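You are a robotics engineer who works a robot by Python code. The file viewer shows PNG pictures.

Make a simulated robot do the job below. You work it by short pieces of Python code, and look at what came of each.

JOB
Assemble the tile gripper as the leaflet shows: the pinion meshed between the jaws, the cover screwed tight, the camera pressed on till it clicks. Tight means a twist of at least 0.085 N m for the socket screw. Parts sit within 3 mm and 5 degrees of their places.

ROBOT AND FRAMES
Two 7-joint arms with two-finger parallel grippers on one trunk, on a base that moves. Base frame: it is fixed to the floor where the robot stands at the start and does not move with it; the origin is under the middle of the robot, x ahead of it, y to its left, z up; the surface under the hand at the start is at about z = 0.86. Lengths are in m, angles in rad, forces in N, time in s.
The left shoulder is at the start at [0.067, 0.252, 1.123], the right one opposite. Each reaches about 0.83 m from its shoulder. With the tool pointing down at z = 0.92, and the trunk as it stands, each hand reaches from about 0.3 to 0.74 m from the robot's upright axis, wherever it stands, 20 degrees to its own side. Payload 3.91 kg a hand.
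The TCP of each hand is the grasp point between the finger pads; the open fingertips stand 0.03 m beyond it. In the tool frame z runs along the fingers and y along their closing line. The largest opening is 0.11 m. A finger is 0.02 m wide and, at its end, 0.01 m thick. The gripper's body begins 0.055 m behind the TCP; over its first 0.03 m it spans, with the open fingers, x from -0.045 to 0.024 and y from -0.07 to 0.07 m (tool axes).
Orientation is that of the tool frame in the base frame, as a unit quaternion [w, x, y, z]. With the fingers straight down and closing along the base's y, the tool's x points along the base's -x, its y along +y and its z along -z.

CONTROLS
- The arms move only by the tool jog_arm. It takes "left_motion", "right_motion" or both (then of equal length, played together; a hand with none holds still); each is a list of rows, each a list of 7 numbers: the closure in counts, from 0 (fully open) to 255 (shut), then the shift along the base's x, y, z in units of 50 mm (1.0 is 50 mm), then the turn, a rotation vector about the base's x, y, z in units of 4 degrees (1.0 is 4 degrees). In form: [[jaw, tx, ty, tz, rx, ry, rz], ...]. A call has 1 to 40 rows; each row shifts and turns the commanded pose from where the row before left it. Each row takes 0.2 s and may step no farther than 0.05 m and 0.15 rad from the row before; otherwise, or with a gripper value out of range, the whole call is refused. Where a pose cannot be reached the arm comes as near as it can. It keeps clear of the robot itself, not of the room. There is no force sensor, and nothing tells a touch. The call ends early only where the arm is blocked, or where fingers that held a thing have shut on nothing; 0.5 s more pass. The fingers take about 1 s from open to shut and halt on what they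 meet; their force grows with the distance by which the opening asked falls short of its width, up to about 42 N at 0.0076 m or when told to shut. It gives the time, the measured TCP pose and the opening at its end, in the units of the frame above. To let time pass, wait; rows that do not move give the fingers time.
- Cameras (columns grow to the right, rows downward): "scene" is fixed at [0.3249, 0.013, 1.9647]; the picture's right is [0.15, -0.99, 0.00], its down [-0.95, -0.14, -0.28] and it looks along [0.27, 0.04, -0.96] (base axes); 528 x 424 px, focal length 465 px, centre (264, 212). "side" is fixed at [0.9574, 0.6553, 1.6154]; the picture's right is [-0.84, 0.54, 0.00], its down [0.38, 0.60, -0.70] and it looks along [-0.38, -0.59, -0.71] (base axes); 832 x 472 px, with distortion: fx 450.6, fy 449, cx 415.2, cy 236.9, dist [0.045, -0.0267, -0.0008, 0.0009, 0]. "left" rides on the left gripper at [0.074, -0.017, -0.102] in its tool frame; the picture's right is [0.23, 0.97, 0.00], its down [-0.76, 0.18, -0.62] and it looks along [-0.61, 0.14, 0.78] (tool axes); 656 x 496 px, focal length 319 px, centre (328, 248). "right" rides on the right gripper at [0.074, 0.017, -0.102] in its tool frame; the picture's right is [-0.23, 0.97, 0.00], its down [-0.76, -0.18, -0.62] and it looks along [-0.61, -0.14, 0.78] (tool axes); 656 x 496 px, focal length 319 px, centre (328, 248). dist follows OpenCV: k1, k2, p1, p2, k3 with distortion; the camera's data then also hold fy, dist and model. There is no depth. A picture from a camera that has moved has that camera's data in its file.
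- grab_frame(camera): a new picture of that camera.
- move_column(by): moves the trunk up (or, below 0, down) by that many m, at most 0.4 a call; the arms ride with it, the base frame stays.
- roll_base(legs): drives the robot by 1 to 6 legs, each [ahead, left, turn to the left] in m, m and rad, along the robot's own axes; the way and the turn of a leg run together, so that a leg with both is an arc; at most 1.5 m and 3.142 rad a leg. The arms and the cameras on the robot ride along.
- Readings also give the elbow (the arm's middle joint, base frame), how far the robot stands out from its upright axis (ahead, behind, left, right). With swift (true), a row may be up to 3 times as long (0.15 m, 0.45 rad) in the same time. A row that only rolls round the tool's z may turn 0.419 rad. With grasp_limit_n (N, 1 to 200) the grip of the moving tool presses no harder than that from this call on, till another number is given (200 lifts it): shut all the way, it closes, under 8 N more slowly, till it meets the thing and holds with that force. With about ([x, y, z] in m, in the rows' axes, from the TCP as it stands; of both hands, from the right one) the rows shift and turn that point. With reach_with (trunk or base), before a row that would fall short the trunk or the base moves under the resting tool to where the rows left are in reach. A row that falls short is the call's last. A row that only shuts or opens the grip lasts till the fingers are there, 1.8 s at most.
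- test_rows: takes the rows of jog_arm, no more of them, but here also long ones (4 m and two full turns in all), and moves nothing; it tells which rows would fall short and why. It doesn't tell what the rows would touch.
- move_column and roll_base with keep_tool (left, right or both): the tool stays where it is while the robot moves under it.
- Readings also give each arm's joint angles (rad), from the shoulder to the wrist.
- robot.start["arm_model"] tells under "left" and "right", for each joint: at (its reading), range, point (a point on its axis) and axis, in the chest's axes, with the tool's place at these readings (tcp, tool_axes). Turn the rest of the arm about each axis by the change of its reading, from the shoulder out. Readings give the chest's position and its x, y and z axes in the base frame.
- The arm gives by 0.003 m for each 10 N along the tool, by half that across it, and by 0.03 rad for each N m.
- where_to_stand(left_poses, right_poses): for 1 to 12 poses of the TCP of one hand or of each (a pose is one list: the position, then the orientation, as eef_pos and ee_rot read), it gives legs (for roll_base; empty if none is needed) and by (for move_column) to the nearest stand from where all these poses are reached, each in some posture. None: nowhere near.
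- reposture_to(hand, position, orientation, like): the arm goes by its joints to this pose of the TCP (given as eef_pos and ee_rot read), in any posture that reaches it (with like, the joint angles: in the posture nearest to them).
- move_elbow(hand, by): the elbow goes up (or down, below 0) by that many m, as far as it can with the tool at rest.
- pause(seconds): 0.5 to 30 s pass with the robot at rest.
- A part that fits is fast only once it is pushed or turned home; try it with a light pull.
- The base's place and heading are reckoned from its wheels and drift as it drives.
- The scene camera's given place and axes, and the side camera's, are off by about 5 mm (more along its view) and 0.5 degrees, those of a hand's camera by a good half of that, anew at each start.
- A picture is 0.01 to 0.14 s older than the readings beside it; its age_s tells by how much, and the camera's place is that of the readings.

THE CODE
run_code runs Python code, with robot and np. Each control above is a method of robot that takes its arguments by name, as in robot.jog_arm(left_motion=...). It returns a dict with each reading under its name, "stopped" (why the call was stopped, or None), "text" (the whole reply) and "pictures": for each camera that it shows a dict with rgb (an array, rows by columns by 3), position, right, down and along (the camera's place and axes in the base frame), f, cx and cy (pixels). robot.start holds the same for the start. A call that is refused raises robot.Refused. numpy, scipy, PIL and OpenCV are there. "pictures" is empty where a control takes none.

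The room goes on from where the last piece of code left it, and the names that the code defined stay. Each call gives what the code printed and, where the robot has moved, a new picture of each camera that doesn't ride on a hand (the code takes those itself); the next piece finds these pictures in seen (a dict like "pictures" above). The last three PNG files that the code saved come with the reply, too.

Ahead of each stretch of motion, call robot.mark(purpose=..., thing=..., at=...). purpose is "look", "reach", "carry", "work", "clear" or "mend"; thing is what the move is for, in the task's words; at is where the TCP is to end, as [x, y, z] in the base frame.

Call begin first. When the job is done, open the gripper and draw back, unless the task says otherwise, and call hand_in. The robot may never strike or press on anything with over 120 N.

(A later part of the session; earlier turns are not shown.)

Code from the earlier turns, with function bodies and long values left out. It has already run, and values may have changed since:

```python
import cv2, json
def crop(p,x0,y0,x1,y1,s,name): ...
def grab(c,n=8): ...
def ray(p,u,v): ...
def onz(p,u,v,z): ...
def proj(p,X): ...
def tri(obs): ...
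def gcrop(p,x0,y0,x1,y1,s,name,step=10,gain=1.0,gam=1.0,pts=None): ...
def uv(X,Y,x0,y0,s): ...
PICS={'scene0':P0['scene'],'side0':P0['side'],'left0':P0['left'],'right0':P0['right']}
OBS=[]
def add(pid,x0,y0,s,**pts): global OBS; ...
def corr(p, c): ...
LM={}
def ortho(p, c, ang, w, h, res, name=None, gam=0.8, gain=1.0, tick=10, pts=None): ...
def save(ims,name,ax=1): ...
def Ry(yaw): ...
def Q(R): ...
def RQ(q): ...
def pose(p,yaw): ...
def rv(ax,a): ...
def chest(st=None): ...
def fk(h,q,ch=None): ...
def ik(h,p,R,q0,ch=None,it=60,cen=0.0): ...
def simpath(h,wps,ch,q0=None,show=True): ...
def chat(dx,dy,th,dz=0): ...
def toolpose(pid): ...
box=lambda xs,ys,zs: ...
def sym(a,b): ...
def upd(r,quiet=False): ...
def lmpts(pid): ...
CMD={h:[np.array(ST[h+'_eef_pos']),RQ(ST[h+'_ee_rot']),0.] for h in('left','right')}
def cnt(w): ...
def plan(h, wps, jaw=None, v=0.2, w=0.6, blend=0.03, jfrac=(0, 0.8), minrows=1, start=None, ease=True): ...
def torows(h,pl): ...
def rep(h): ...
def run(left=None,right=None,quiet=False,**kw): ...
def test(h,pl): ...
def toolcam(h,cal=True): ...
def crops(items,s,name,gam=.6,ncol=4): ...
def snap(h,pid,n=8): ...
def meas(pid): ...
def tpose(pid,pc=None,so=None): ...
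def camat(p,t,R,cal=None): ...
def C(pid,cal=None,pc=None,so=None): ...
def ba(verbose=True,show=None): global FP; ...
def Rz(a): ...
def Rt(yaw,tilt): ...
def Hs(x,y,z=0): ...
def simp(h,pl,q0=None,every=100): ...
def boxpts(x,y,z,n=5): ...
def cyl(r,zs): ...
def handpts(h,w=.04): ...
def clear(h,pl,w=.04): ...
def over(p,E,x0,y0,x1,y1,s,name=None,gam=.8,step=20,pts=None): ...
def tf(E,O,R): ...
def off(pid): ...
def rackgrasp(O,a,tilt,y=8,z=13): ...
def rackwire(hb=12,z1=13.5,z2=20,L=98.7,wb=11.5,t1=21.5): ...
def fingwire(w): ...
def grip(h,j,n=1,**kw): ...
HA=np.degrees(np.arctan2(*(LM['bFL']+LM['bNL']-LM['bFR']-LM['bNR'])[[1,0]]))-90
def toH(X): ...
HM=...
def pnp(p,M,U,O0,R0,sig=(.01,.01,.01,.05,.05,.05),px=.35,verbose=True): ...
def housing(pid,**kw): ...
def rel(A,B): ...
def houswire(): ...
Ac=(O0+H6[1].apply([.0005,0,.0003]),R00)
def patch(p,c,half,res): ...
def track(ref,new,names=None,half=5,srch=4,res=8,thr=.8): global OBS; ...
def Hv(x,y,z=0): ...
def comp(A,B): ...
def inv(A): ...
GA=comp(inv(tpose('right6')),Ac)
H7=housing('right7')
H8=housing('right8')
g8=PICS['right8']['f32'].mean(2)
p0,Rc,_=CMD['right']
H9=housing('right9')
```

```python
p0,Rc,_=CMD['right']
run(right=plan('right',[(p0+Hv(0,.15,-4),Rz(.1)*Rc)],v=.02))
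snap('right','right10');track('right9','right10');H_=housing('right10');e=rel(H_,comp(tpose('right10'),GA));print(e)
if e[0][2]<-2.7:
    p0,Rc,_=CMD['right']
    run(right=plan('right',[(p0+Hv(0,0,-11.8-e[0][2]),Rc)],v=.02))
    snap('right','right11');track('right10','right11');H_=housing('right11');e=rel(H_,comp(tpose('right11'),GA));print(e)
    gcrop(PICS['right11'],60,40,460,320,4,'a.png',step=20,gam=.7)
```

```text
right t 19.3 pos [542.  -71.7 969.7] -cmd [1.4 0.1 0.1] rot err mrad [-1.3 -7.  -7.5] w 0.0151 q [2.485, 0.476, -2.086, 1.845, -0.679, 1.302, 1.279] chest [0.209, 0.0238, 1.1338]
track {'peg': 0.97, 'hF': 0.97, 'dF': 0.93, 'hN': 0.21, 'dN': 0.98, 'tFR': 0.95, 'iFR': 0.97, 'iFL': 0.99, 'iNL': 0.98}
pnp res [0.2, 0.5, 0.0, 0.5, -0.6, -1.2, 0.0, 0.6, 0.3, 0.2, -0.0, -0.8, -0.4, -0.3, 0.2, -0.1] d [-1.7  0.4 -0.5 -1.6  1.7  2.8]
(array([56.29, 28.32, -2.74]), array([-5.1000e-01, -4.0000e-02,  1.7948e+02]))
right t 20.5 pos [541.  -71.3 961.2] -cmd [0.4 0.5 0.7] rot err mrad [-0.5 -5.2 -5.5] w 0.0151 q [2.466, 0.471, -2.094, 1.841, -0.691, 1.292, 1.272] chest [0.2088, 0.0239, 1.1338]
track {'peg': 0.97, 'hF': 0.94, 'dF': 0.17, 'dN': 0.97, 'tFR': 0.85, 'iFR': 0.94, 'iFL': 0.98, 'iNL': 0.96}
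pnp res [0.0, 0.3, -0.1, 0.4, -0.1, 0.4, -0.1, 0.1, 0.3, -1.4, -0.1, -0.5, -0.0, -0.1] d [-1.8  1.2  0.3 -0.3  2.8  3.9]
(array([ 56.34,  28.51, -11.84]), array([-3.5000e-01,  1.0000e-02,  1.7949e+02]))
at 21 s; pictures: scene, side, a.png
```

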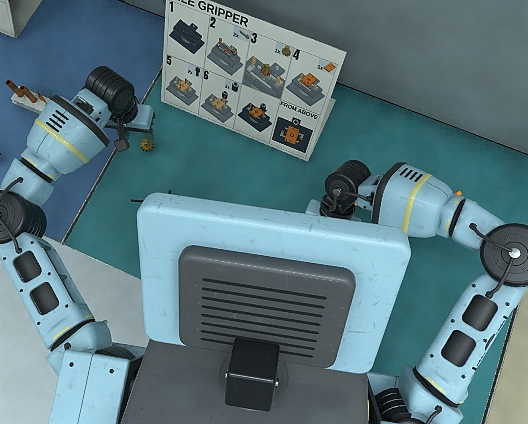

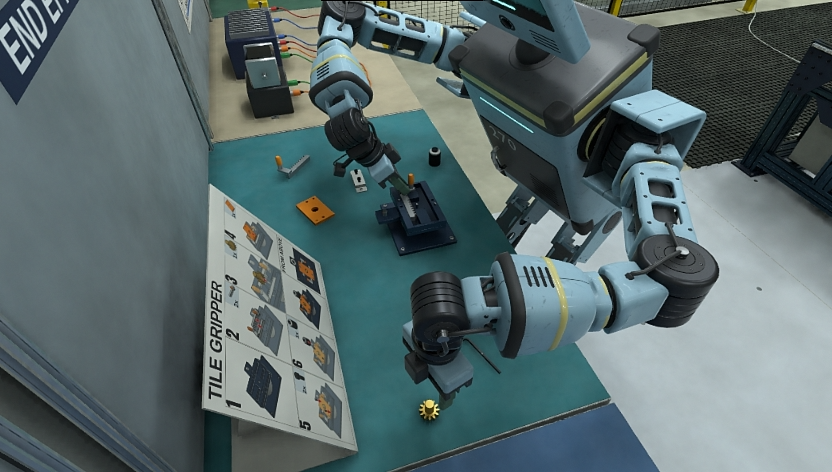

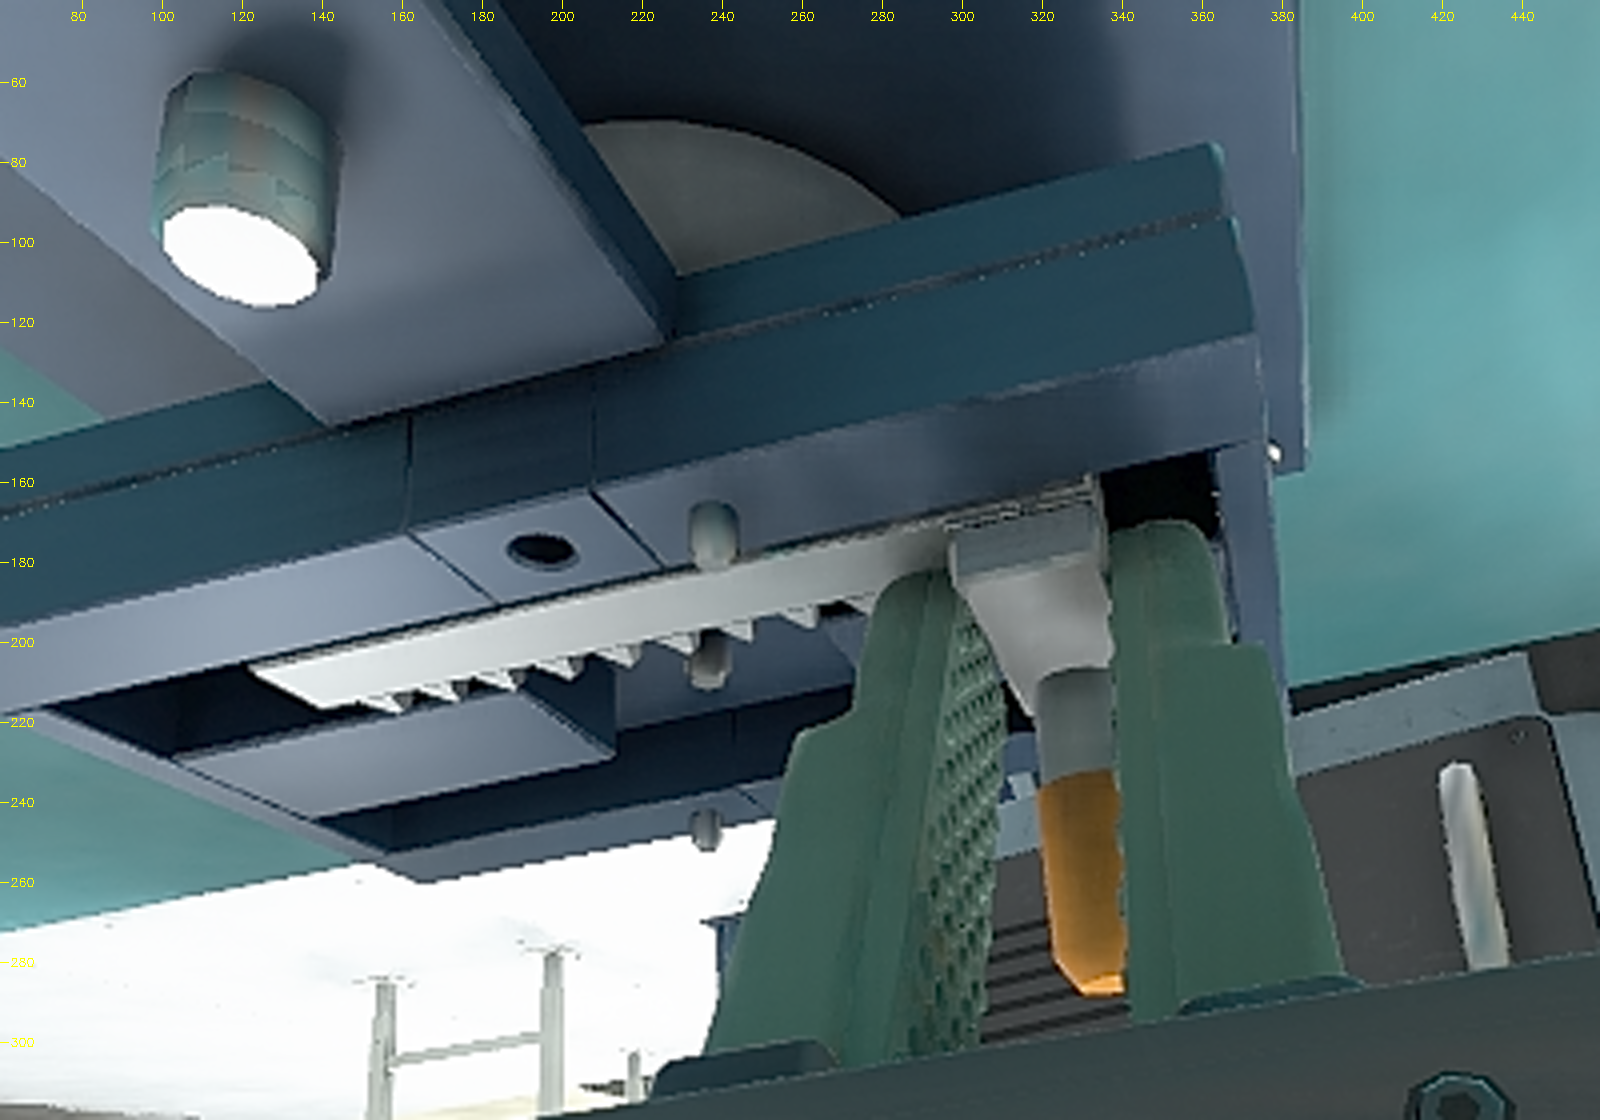

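```python
def onplane(p,u,v,Hh,axis,val):
    o,d=ray(p,u,v);o=Hh[1].inv().apply(o-Hh[0])*1000;d=Hh[1].inv().apply(d);return o+d*(val-o[axis])/d[axis]
add('right11',60,40,4,dF=(714,560),pin=(711,682),tNL=(418,884),hF=(542,551))
H_=housing('right11')
T=[(400,714),(456,701),(512,690),(570,677),(630,665),(690,653),(751,640),(814,628)]
for ax,val in((1,12.6),(2,-.5)):
    X=np.array([onplane(C('right11'),*uv(*a,60,40,4),H_,ax,val) for a in T]);print(np.round(X,1).tolist(),(X[:,0]-(np.arange(8)-4.5)*7.854).mean())
print(rel(H_,comp(tpose('right11'),GA)))
print([np.round(onplane(C('right11'),*uv(*a,60,40,4),H_,1,45.4),1) for a in[(1226,210),(594,367),(410,416)]])
# second jaw
S=C('scene0')
OB=np.array([.72,-.361,.861]);aB=-147.5
for pid in('scene0','right0','right1'): print(pid)
ims=[ortho(C(k),[.6785,-.392,.8735],aB+90,130,70,6) for k in('scene0','right0','right1','side0')]
save([np.concatenate(ims[:2],1),np.concatenate(ims[2:],1)],'a.png',0)
```

```text
pnp res [0.2, 0.3, -0.2, 0.4, 0.0, 0.1, 0.3, -1.4, -0.2, -0.5, -0.2, -0.1, -0.1, 1.2, -0.7, -0.0, 1.5, 0.1, 0.1, -0.4] d [-1.8  1.2  0.2  0.5  1.8  2.8]
[[-35.8, 12.6, 0.7], [-27.9, 12.6, 0.5], [-20.2, 12.6, 0.6], [-12.3, 12.6, 0.5], [-4.2, 12.6, 0.6], [3.8, 12.6, 0.7], [11.7, 12.6, 0.7], [19.8, 12.6, 0.9]] -0.2708682737903625
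[[-37.3, 10.7, -0.5], [-29.2, 11.0, -0.5], [-21.4, 10.7, -0.5], [-13.3, 10.9, -0.5], [-5.2, 10.7, -0.5], [2.8, 10.6, -0.5], [10.9, 10.6, -0.5], [19.0, 10.3, -0.5]] -1.3728057825215427
(array([ 56.34,  28.55, -11.79]), array([-3.0000e-01,  7.0000e-02,  1.7955e+02]))
[array([ 75.1,  45.4, -14.3]), array([ 10.3,  45.4, -14.4]), array([-10.4,  45.4, -14. ])]
scene0
right0
right1
at 21 s; pictures: a.png
```

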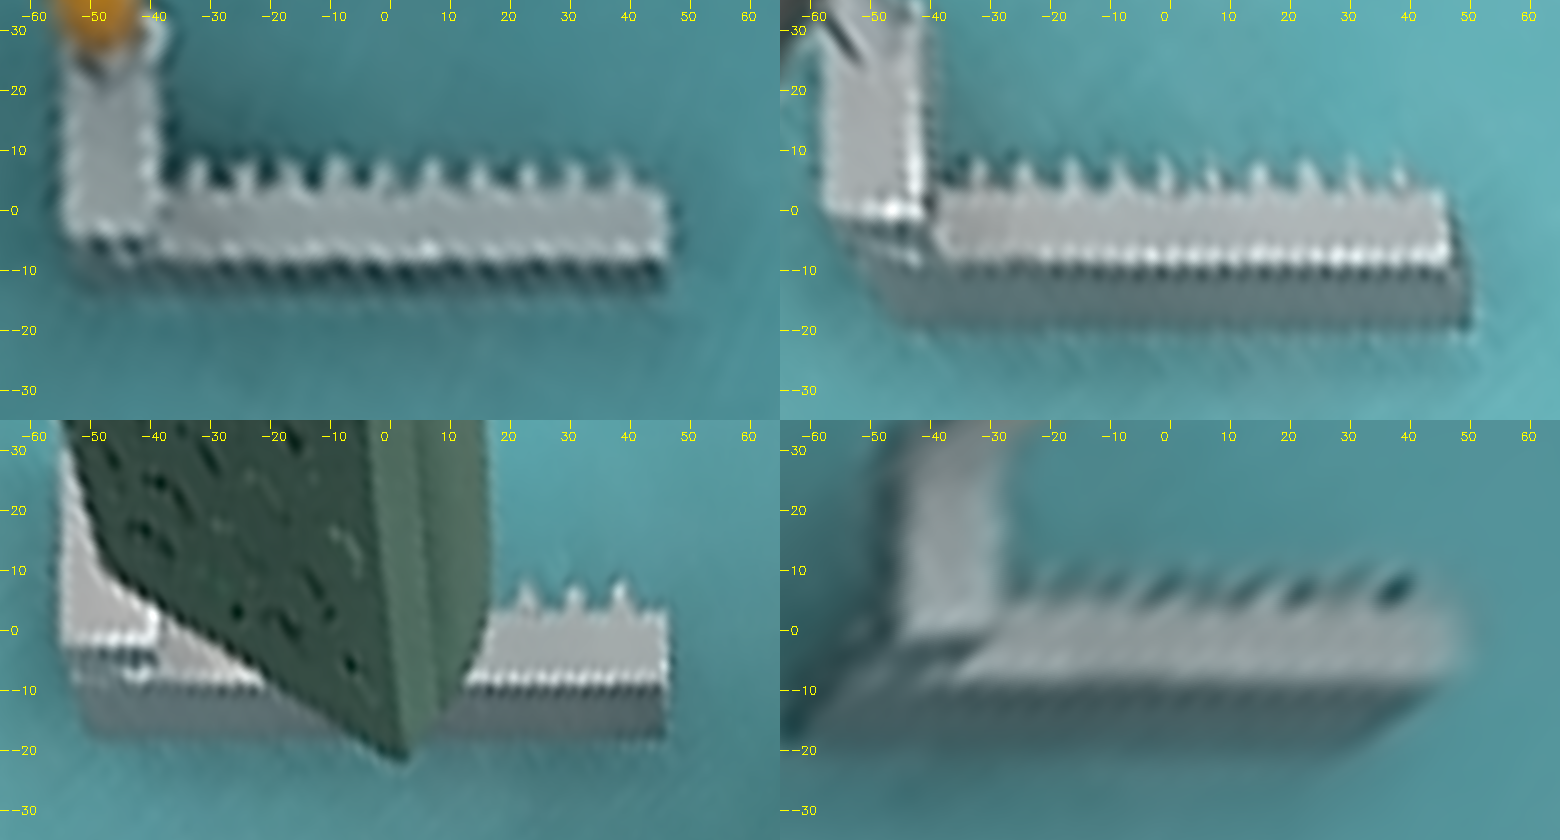

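```python
p0,Rc,_=CMD['right']
run(right=plan('right',[(p0+Hv(.3,0,-1.5),Rc)],v=.01))
snap('right','right12');track('right11','right12');H_=housing('right12');print(rel(H_,comp(tpose('right12'),GA)))
p0,Rc,_=CMD['right']
robot.mark(purpose='clear',thing='first jaw',at=[float(x) for x in p0+Hv(0,25,50)])
grip('right',cnt(.0205))
snap('right','right13')
OB=np.array([.6785,-.392,.861])+Rz(aB).apply([-.053,-.0087,0])
def rackgraspV(O,a,y=13,z=14.8): return O+Rz(a).apply([.0076,y/1000,z/1000+.03]),Ry(a+90)
gB,RB=rackgraspV(OB,aB)
pl=plan('right',[(p0+Hv(0,1,6),Rc,.04),(p0+Hv(0,25,50),Rc,.15),([.63,-.2,1.03],Rt(-140,18)),(gB+[0,0,.08],RB),(gB+[0,0,.022],RB,.12)],jaw=cnt(.04),jfrac=(.07,.2),w=.65)
clear('right',pl);r=test('right',pl)
crops([(PICS['right12'],110,140,260,100),(PICS['right13'],110,140,260,100)],6,'a.png',ncol=1)
```

```text
right t 21.0 pos [541.2 -72.2 960.6] -cmd [ 0.7 -0.1  1.6] rot err mrad [ 0.3 -3.3 -3.5] w 0.0151 q [2.464, 0.473, -2.094, 1.841, -0.693, 1.288, 1.271] chest [0.2087, 0.0239, 1.1338]
track {'peg': 0.97, 'dN': 0.95, 'tFR': 0.95, 'iFR': 0.97, 'iFL': 0.99, 'iNL': 0.96, 'dF': 0.88, 'pin': 0.92, 'tNL': 0.94, 'hF': 0.98}
pnp res [0.0, 0.2, -0.4, 0.5, -0.3, 0.2, 0.3, -1.6, -0.5, -0.5, 0.1, -0.1, 1.0, 3.0, -0.5, -0.1, 1.1, 0.1, -0.1, -0.4] d [-2.6  0.9  0.9  0.6  1.5  3.5]
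(array([ 56.69,  28.46, -12.99]), array([ -0.22,  -0.  , 179.59]))
right t 21.6 pos [540.  -72.1 960.2] -cmd [-0.5 -0.   1.2] rot err mrad [ 0.3 -3.3 -3.5] w 0.0201 q [2.464, 0.475, -2.096, 1.845, -0.693, 1.286, 1.271] chest [0.2065, 0.0248, 1.1315]
27 {'body': (211, 0, 'wall', 148), 'box': (246, 0, 'wall', 159), 'cam': (155, 7, 'wall', 230), 'wrist': (192, 0, 'wall', 149), 'fing': (232, 0, 'wall', 175)}
26 every row is in reach
at 22 s; pictures: scene, side, t.png, a.png
```

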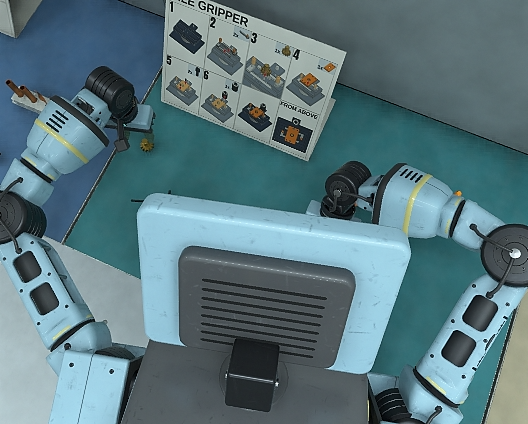

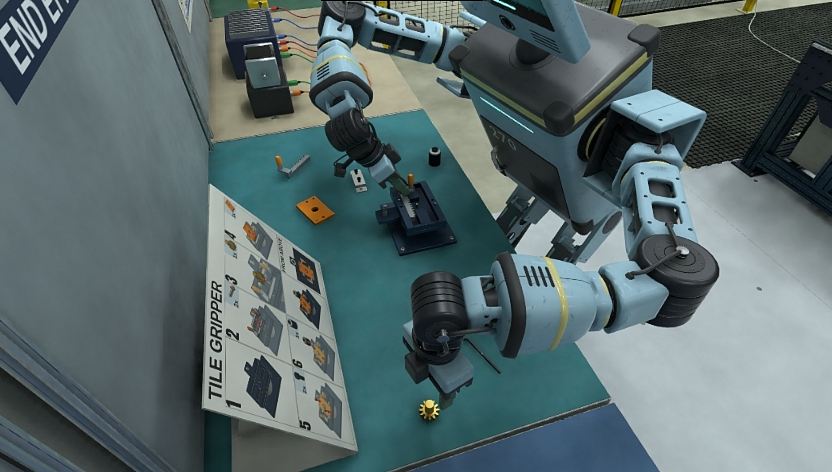

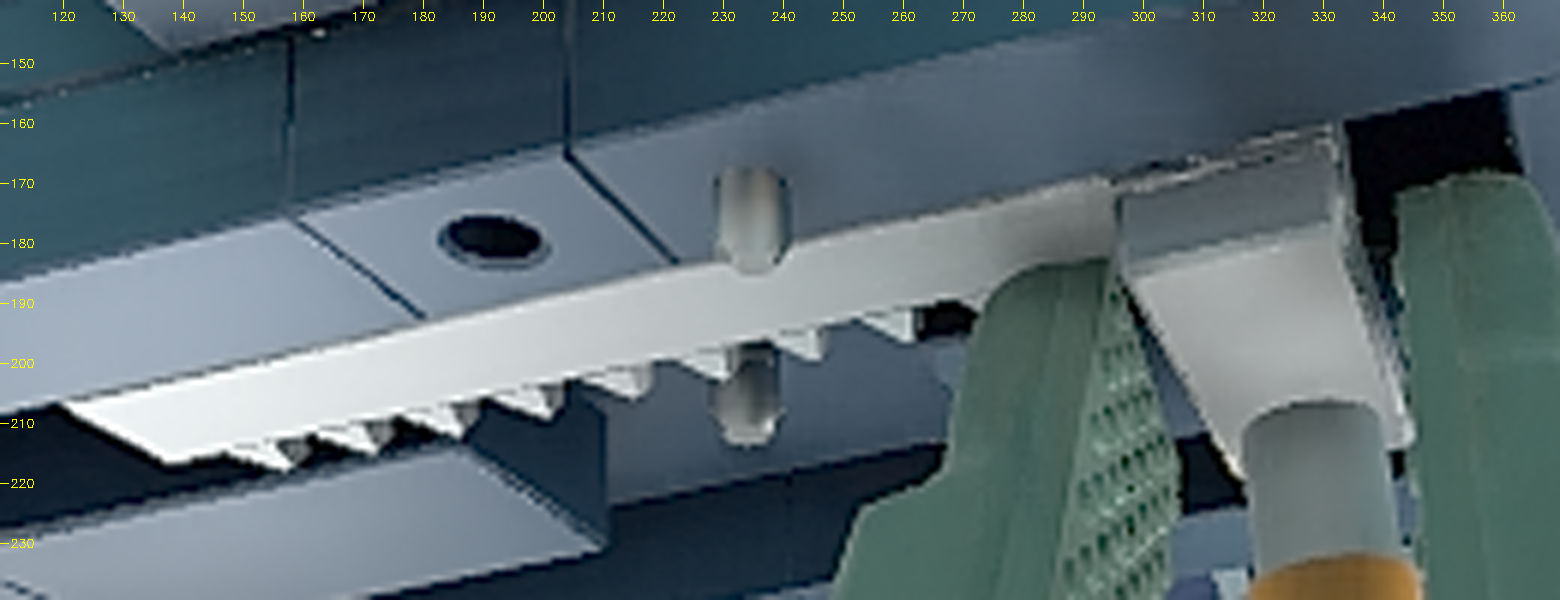

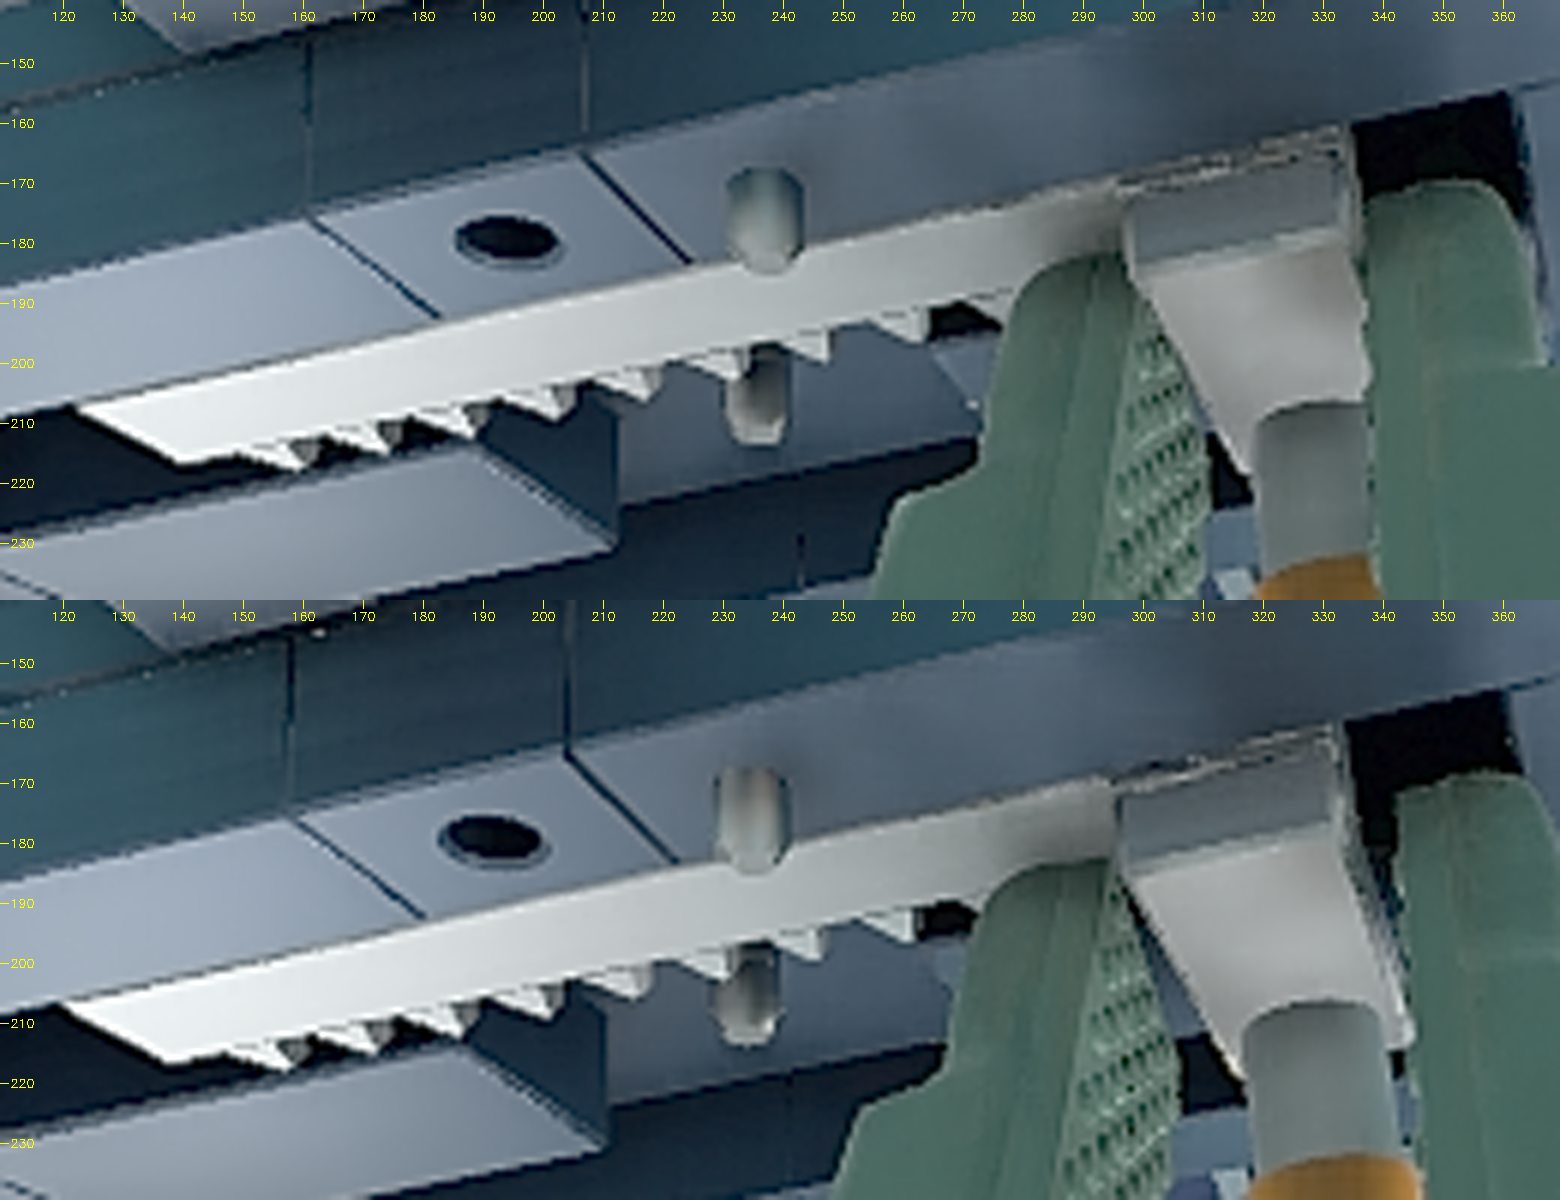

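```python
robot.mark(purpose='reach',thing='second jaw',at=[float(x) for x in gB])
run(right=pl)
snap('right','right14');print(off('right14')[0])
over(C('right14'),tf(rackwire(),OB,Rz(aB)),110,110,390,290,5,'a.png');
gcrop(PICS['right14'],110,110,390,290,5,'b.png',step=20,gam=.8)
```

```text
right t 27.2 pos [ 719.8 -370.   928.1] -cmd [0.7 1.2 0.3] rot err mrad [-2.7 -0.8 -4.2] w 0.0387 q [2.295, 0.948, -1.946, 1.464, -1.417, 1.407, -1.662] chest [0.2066, 0.0249, 1.1318]
[0.00102538 0.00083488 0.0004378 ]
at 27 s; pictures: scene, side, a.png, b.png
```

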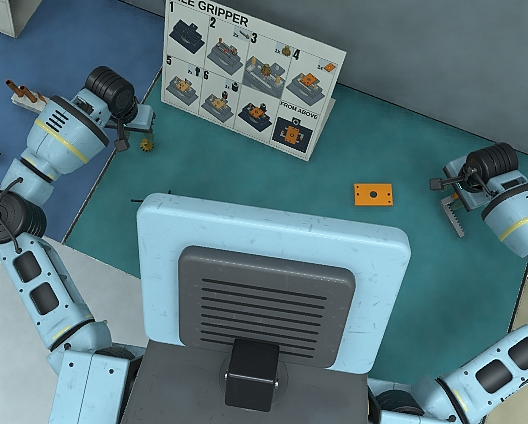

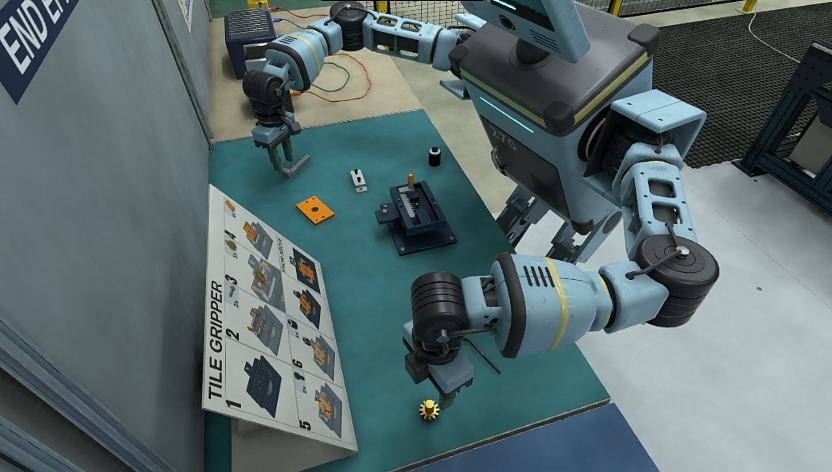

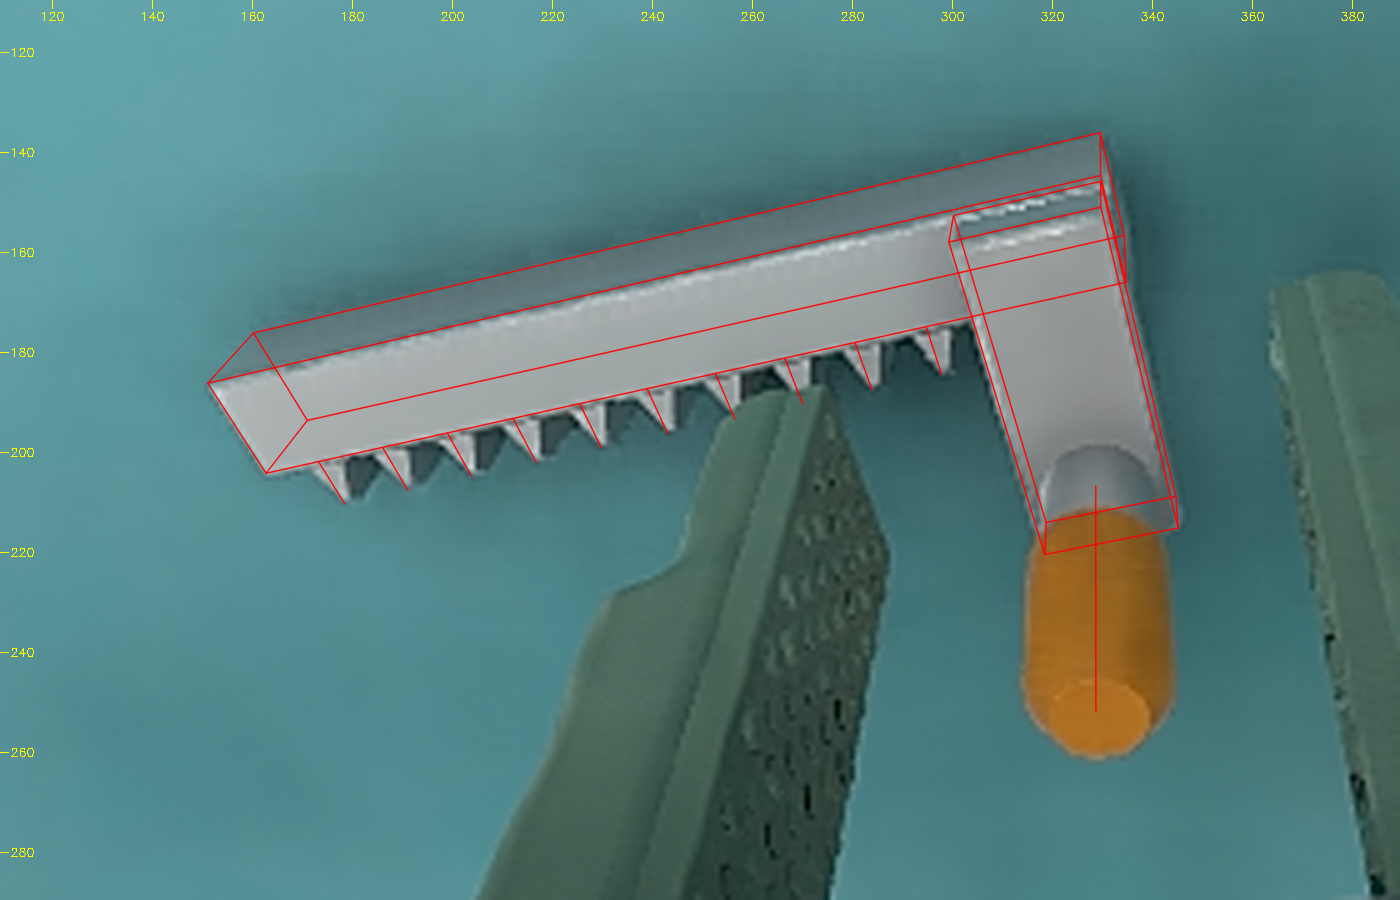

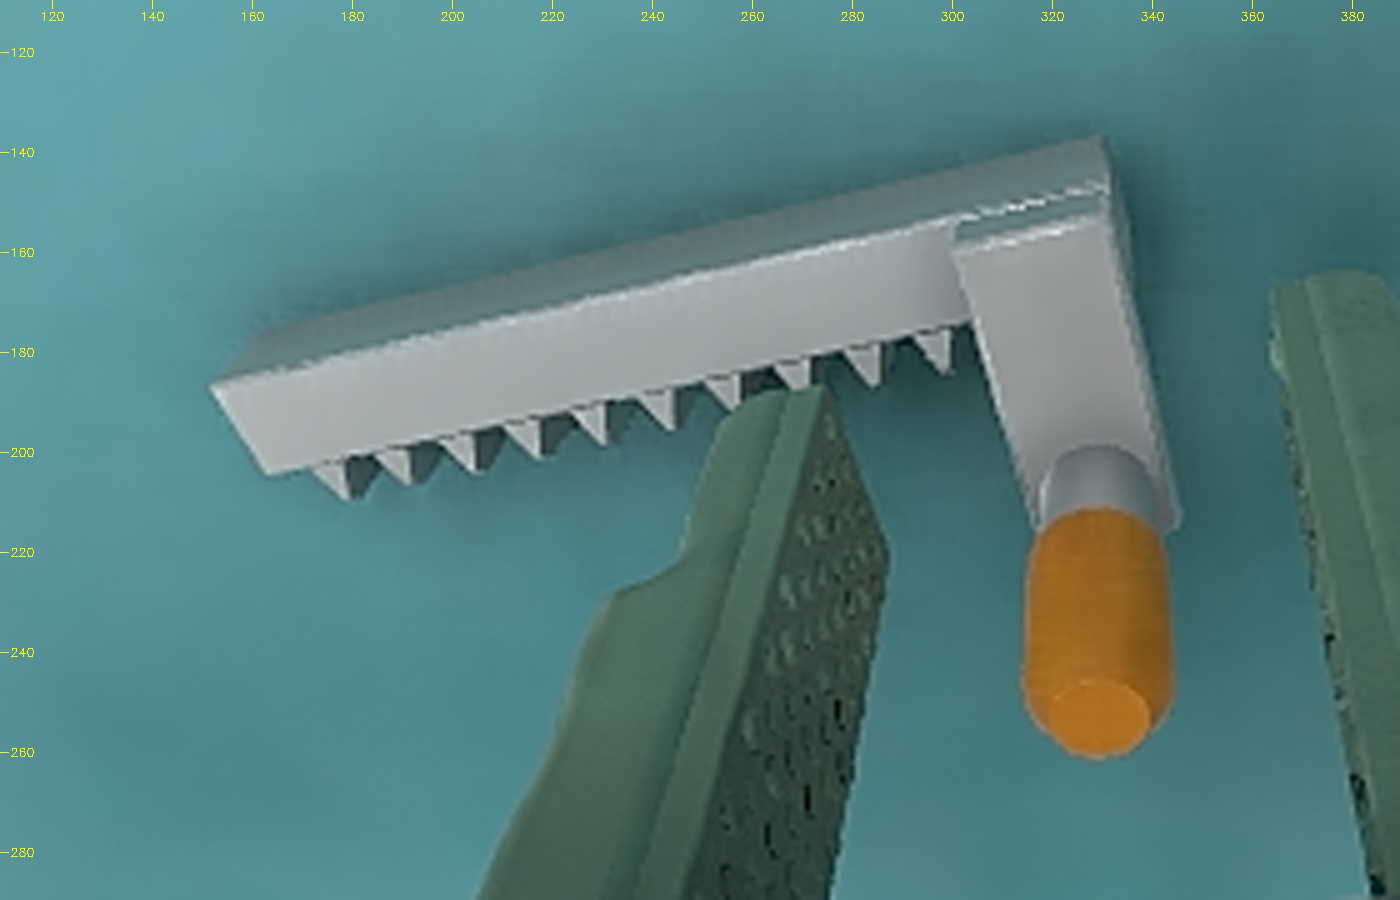

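```python
OB=OB+Rz(aB).apply([-.0003,0,0])
gB,RB=rackgraspV(OB,aB,z=14.3);o=off('right14')
pl=plan('right',[(gB-o[0]*.8,Rz(.2)*RB)],jaw=cnt(.028),v=.05)
run(right=pl+[(255,*pl[-1][1:])])
snap('right','right15');print(off('right15')[0])
over(C('right15'),tf(rackwire(),OB,Rz(aB)),110,130,390,310,5,'a.png');
gcrop(PICS['right15'],110,130,390,310,5,'b.png',step=20,gam=.8)
```

```text
right t 29.3 pos [ 718.7 -370.7  903.9] -cmd [ 0.2  1.  -1. ] rot err mrad [-2.7 -0.8  1.2] w 0.0155 q [2.25, 0.948, -1.95, 1.464, -1.436, 1.363, -1.667] chest [0.2065, 0.0249, 1.1318]
[ 0.0005231   0.00062971 -0.0001938 ]
at 29 s; pictures: scene, side, a.png, b.png
```

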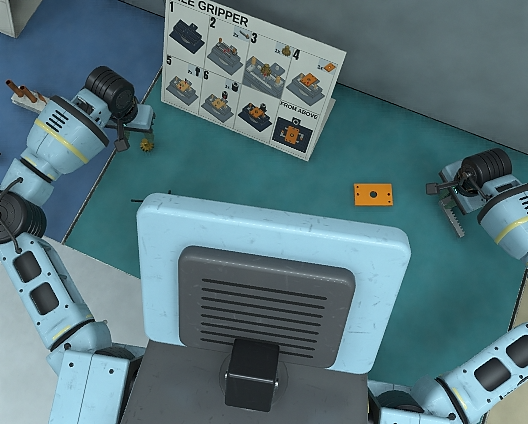

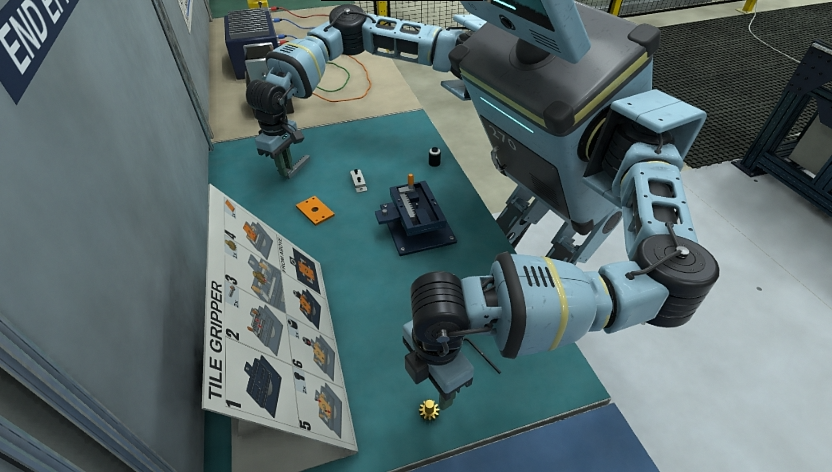

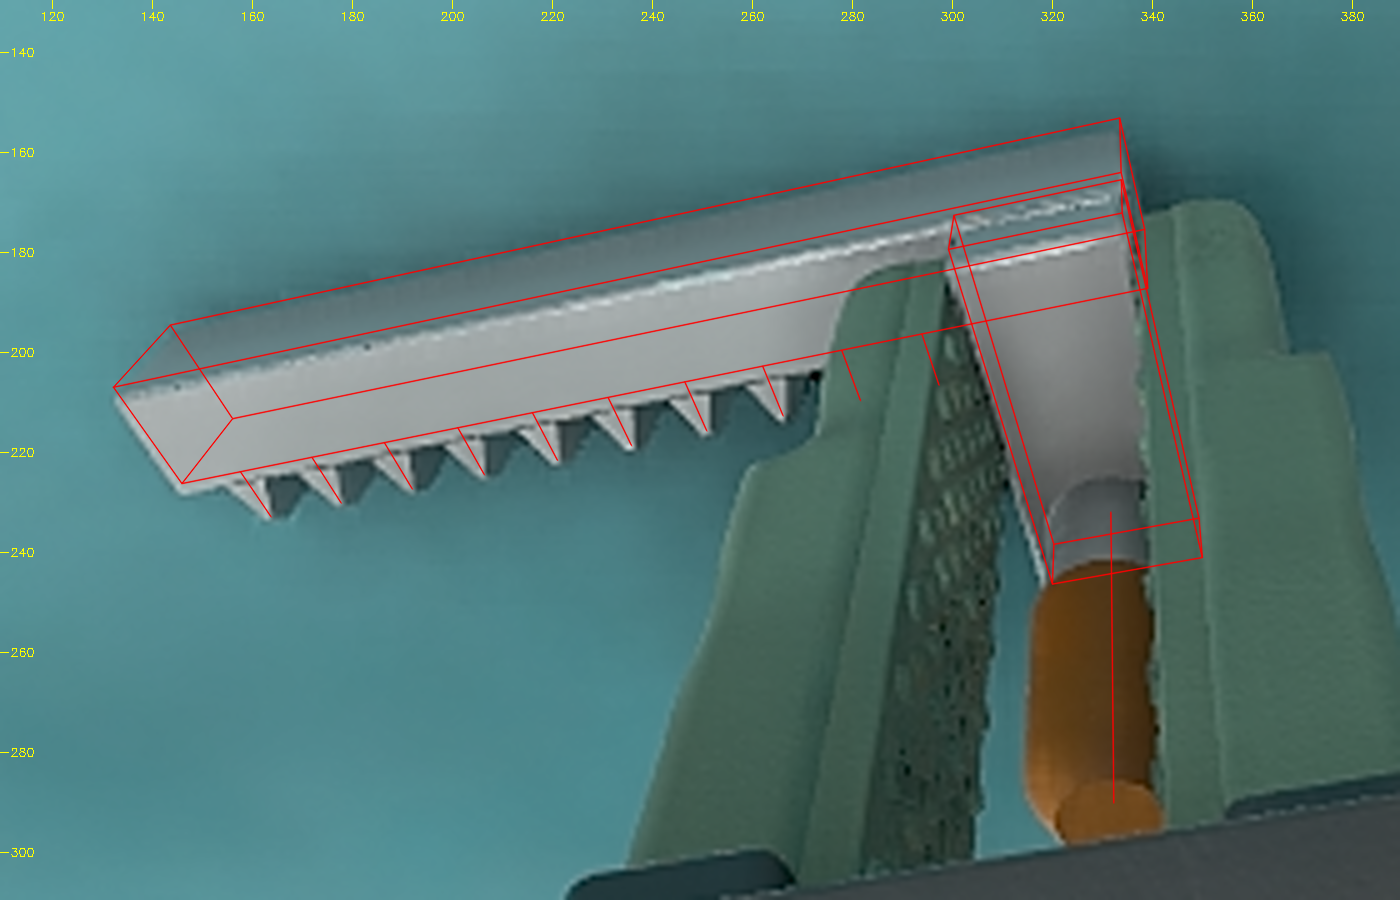

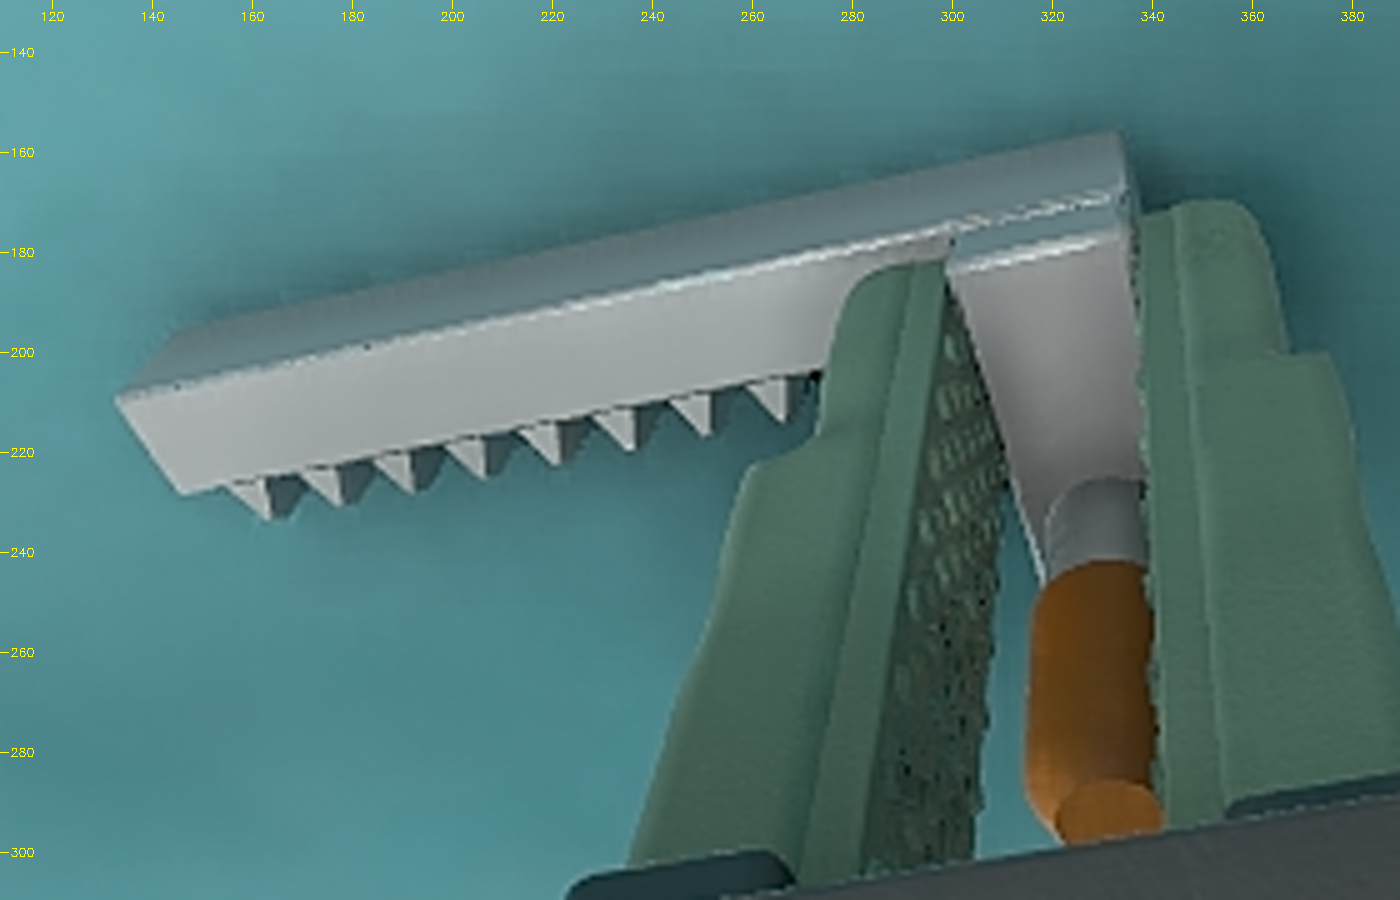

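```python
TB=[(269,520),(340,506),(412,493),(484,479),(557,466),(631,451),(707,437),(784,422)]
MB=[(21.3+7.854*(9-k),16.4,12.8) for k in range(8)]+[(99,0.2,12.6),(99,11.3,12.8),(0,0,.3),(0,0.2,12.6),(7.7,29.3,58.5)]
UB=[uv(*a,110,130,5) for a in TB+[(113,398),(181,495),(1120,129),(1123,188),(1112,822)]]
B15=pnp(C('right15'),MB,UB,OB,Rz(aB),sig=(.002,.002,.0007,.003,.003,.01))
GB=comp(inv(tpose('right15')),B15);print(GB[0])
tgt=comp((Hs(-56.7,-29.3,-13.5),Rz(HA-90)),inv(GB));print(tgt[0],(tgt[1]*Ry(HA).inv()).as_rotvec())
p0,Rc,_=CMD['right']
pl=plan('right',[(p0+[0,0,.03],Rc,.1),([.66,-.28,1.02],Ry(-45)),([.55,-.06,1.045],Ry(-22)),(tgt[0]+[0,0,.07],tgt[1]),(tgt[0]+[0,0,.0175],tgt[1],.1)])
r=test('right',pl)
if 'every row' in r['text']:
    robot.mark(purpose='carry',thing='second jaw',at=[float(x) for x in tgt[0]])
    run(right=pl)
    snap('right','right16');print(off('right16')[0])
    gcrop(PICS['right16'],40,90,420,320,4,'a.png',step=20,gam=.7,pts=lmpts('right16'))
```

```text
pnp res [0.1, 0.2, -0.0, 0.3, -0.2, 0.1, -0.1, 0.1, -0.0, -0.1, 0.1, 0.0, -0.0, -0.1, -0.1, -0.1, 0.1, 0.3, -0.4, -0.4, 0.5, 0.1, 0.2, 0.2, -0.2, -1.0] d [ 0.6 -0.7  0.4  4.6 -1.1 -1.5]
[0.01205989 0.00809281 0.04330886]
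[0.52356304 0.03429022 0.95893588] [-0.00670196 -0.00478322  0.00549474]
19 every row is in reach
right t 33.5 pos [524.   34.2 975. ] -cmd [ 0.4 -0.1 -1.4] rot err mrad [-2.3 -2.1 -5.9] w 0.0155 q [2.426, 0.194, -1.78, 1.99, -1.295, 1.318, -1.157] chest [0.2068, 0.0249, 1.1314]
[ 0.00033032  0.00030082 -0.00050936]
at 34 s; pictures: scene, side, a.png
```

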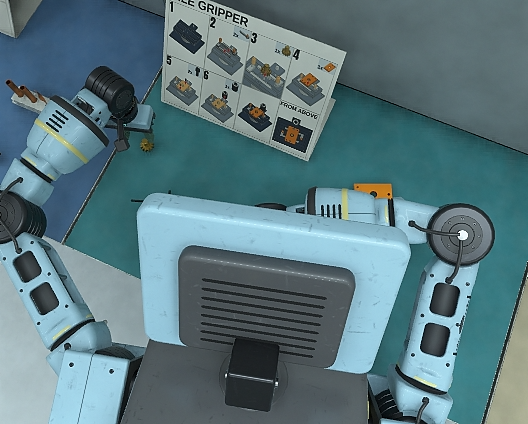

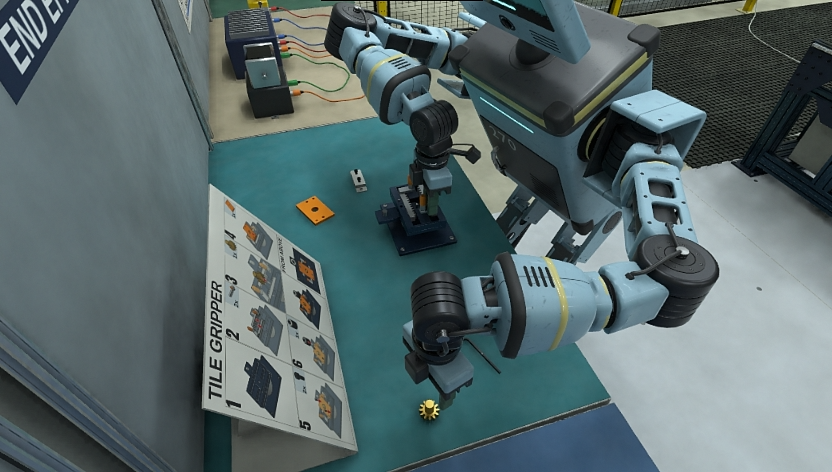

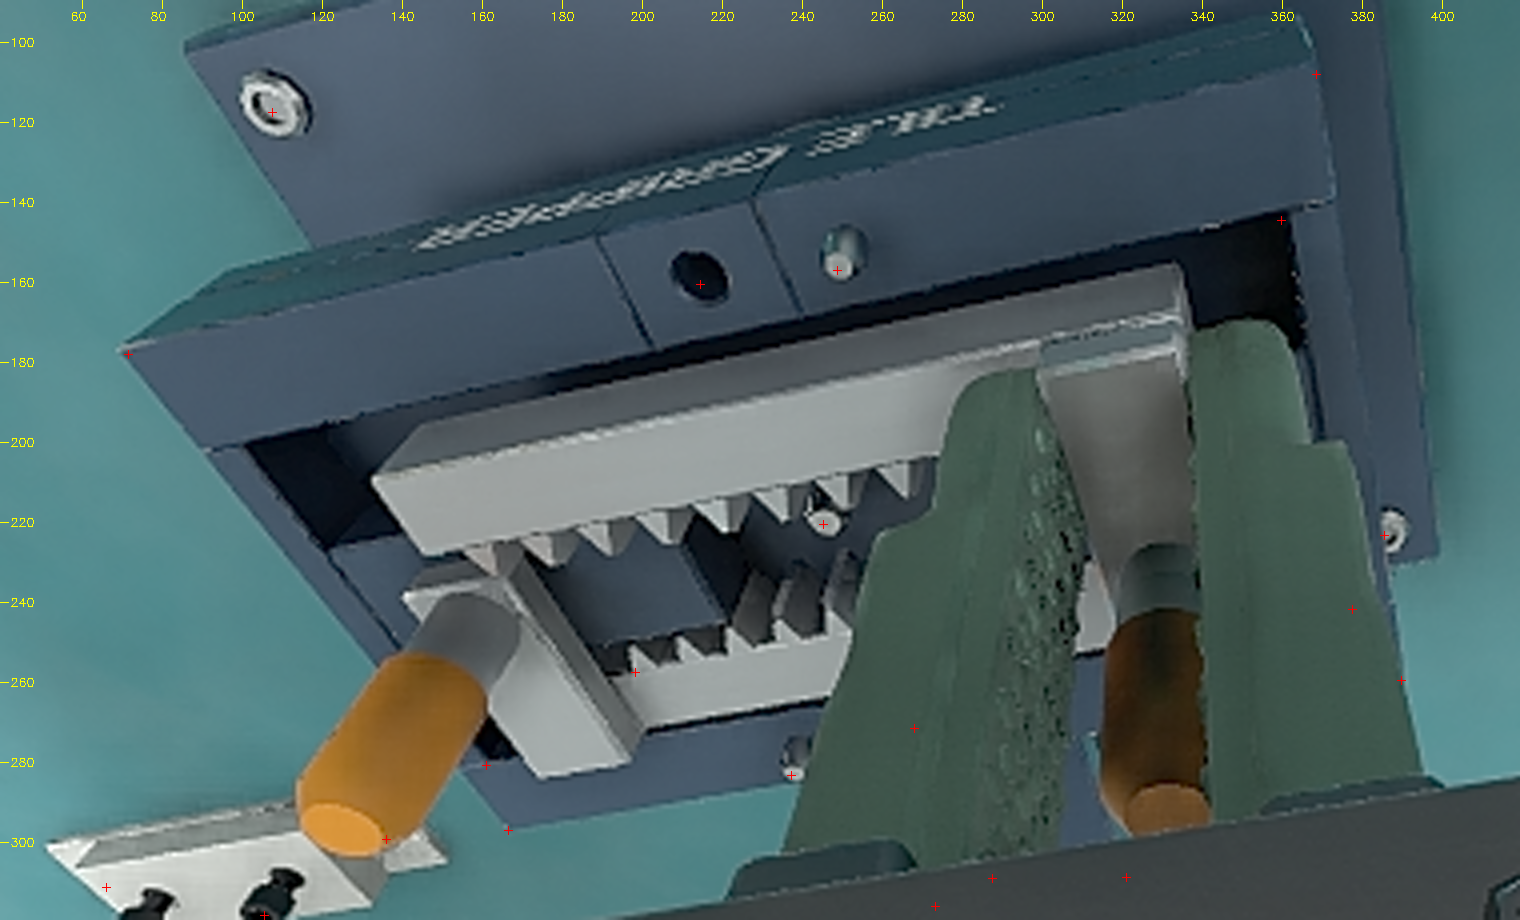

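```python
add('right16',40,90,4,hN=(701,277),dN=(839,268),pin=(824,522),dF=(793,774),tNR=(117,349),tNL=(1313,62),tFR=(508,829),iNR=(244,444),iNL=(1291,210),iFR=(487,762),bNR=(273,107))
H16=housing('right16');B16=comp(tpose('right16'),GB);print(rel(H16,B16))
for a in[(655,350),(804,317),(596,236),(749,199),(330,549),(583,648),(725,622),(684,540)]: print(np.round(onplane(C('right16'),*uv(*a,40,90,4),H16,2,0),1),end=' ')
print('\nA teeth',[np.round(onplane(C('right16'),*uv(*a,40,90,4),H16,2,-.7),1) for a in[(633,645),(680,636),(728,626),(776,617),(826,607)]])
print('A back',[np.round(onplane(C('right16'),*uv(*a,40,90,4),H16,2,z),1) for a,z in[((650,729),-.7),((825,697),-.7),((650,735),0),((825,703),0)]])
over(C('right16'),np.r_[tf(rackwire(L=99,hb=12.7,t1=21.3),*B16),tf(houswire(),*H16)],60,100,390,310,5,'a.png',gam=.6);
```

```text
pnp res [0.0, 0.1, -0.1, -0.7, 0.3, 0.1, 0.0, -0.1, 0.5, 0.1, 0.5, -0.0, 0.0, 0.2, -1.1, 0.4, -0.8, 0.3, 0.0, -0.3, -0.0, -0.2] d [-0.6  0.8  0.2  0.1 -2.4  0.2]
(array([-56.51, -28.07,   3.26]), array([ 0.05, -0.11, -0.4 ]))
[  9.9 -30.2   0. ] [-10.1 -30.2   0. ] [  9.8 -45.3   0. ] [ -9.6 -45.3   0. ] [ 68.7 -12.5   0. ] [43.  11.9  0. ] [20.2 12.   0. ] [19.4 -2.8  0. ] 
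A teeth [array([36. , 13.5, -0.7]), array([28.3, 13.4, -0.7]), array([20.5, 13.3, -0.7]), array([12.9, 13.3, -0.7]), array([ 5. , 13.1, -0.7])]
A back [array([41.6, 29.8, -0.7]), array([11.9, 29.6, -0.7]), array([41.7, 30.5,  0. ]), array([12. , 30.2,  0. ])]
at 34 s; pictures: a.png
```

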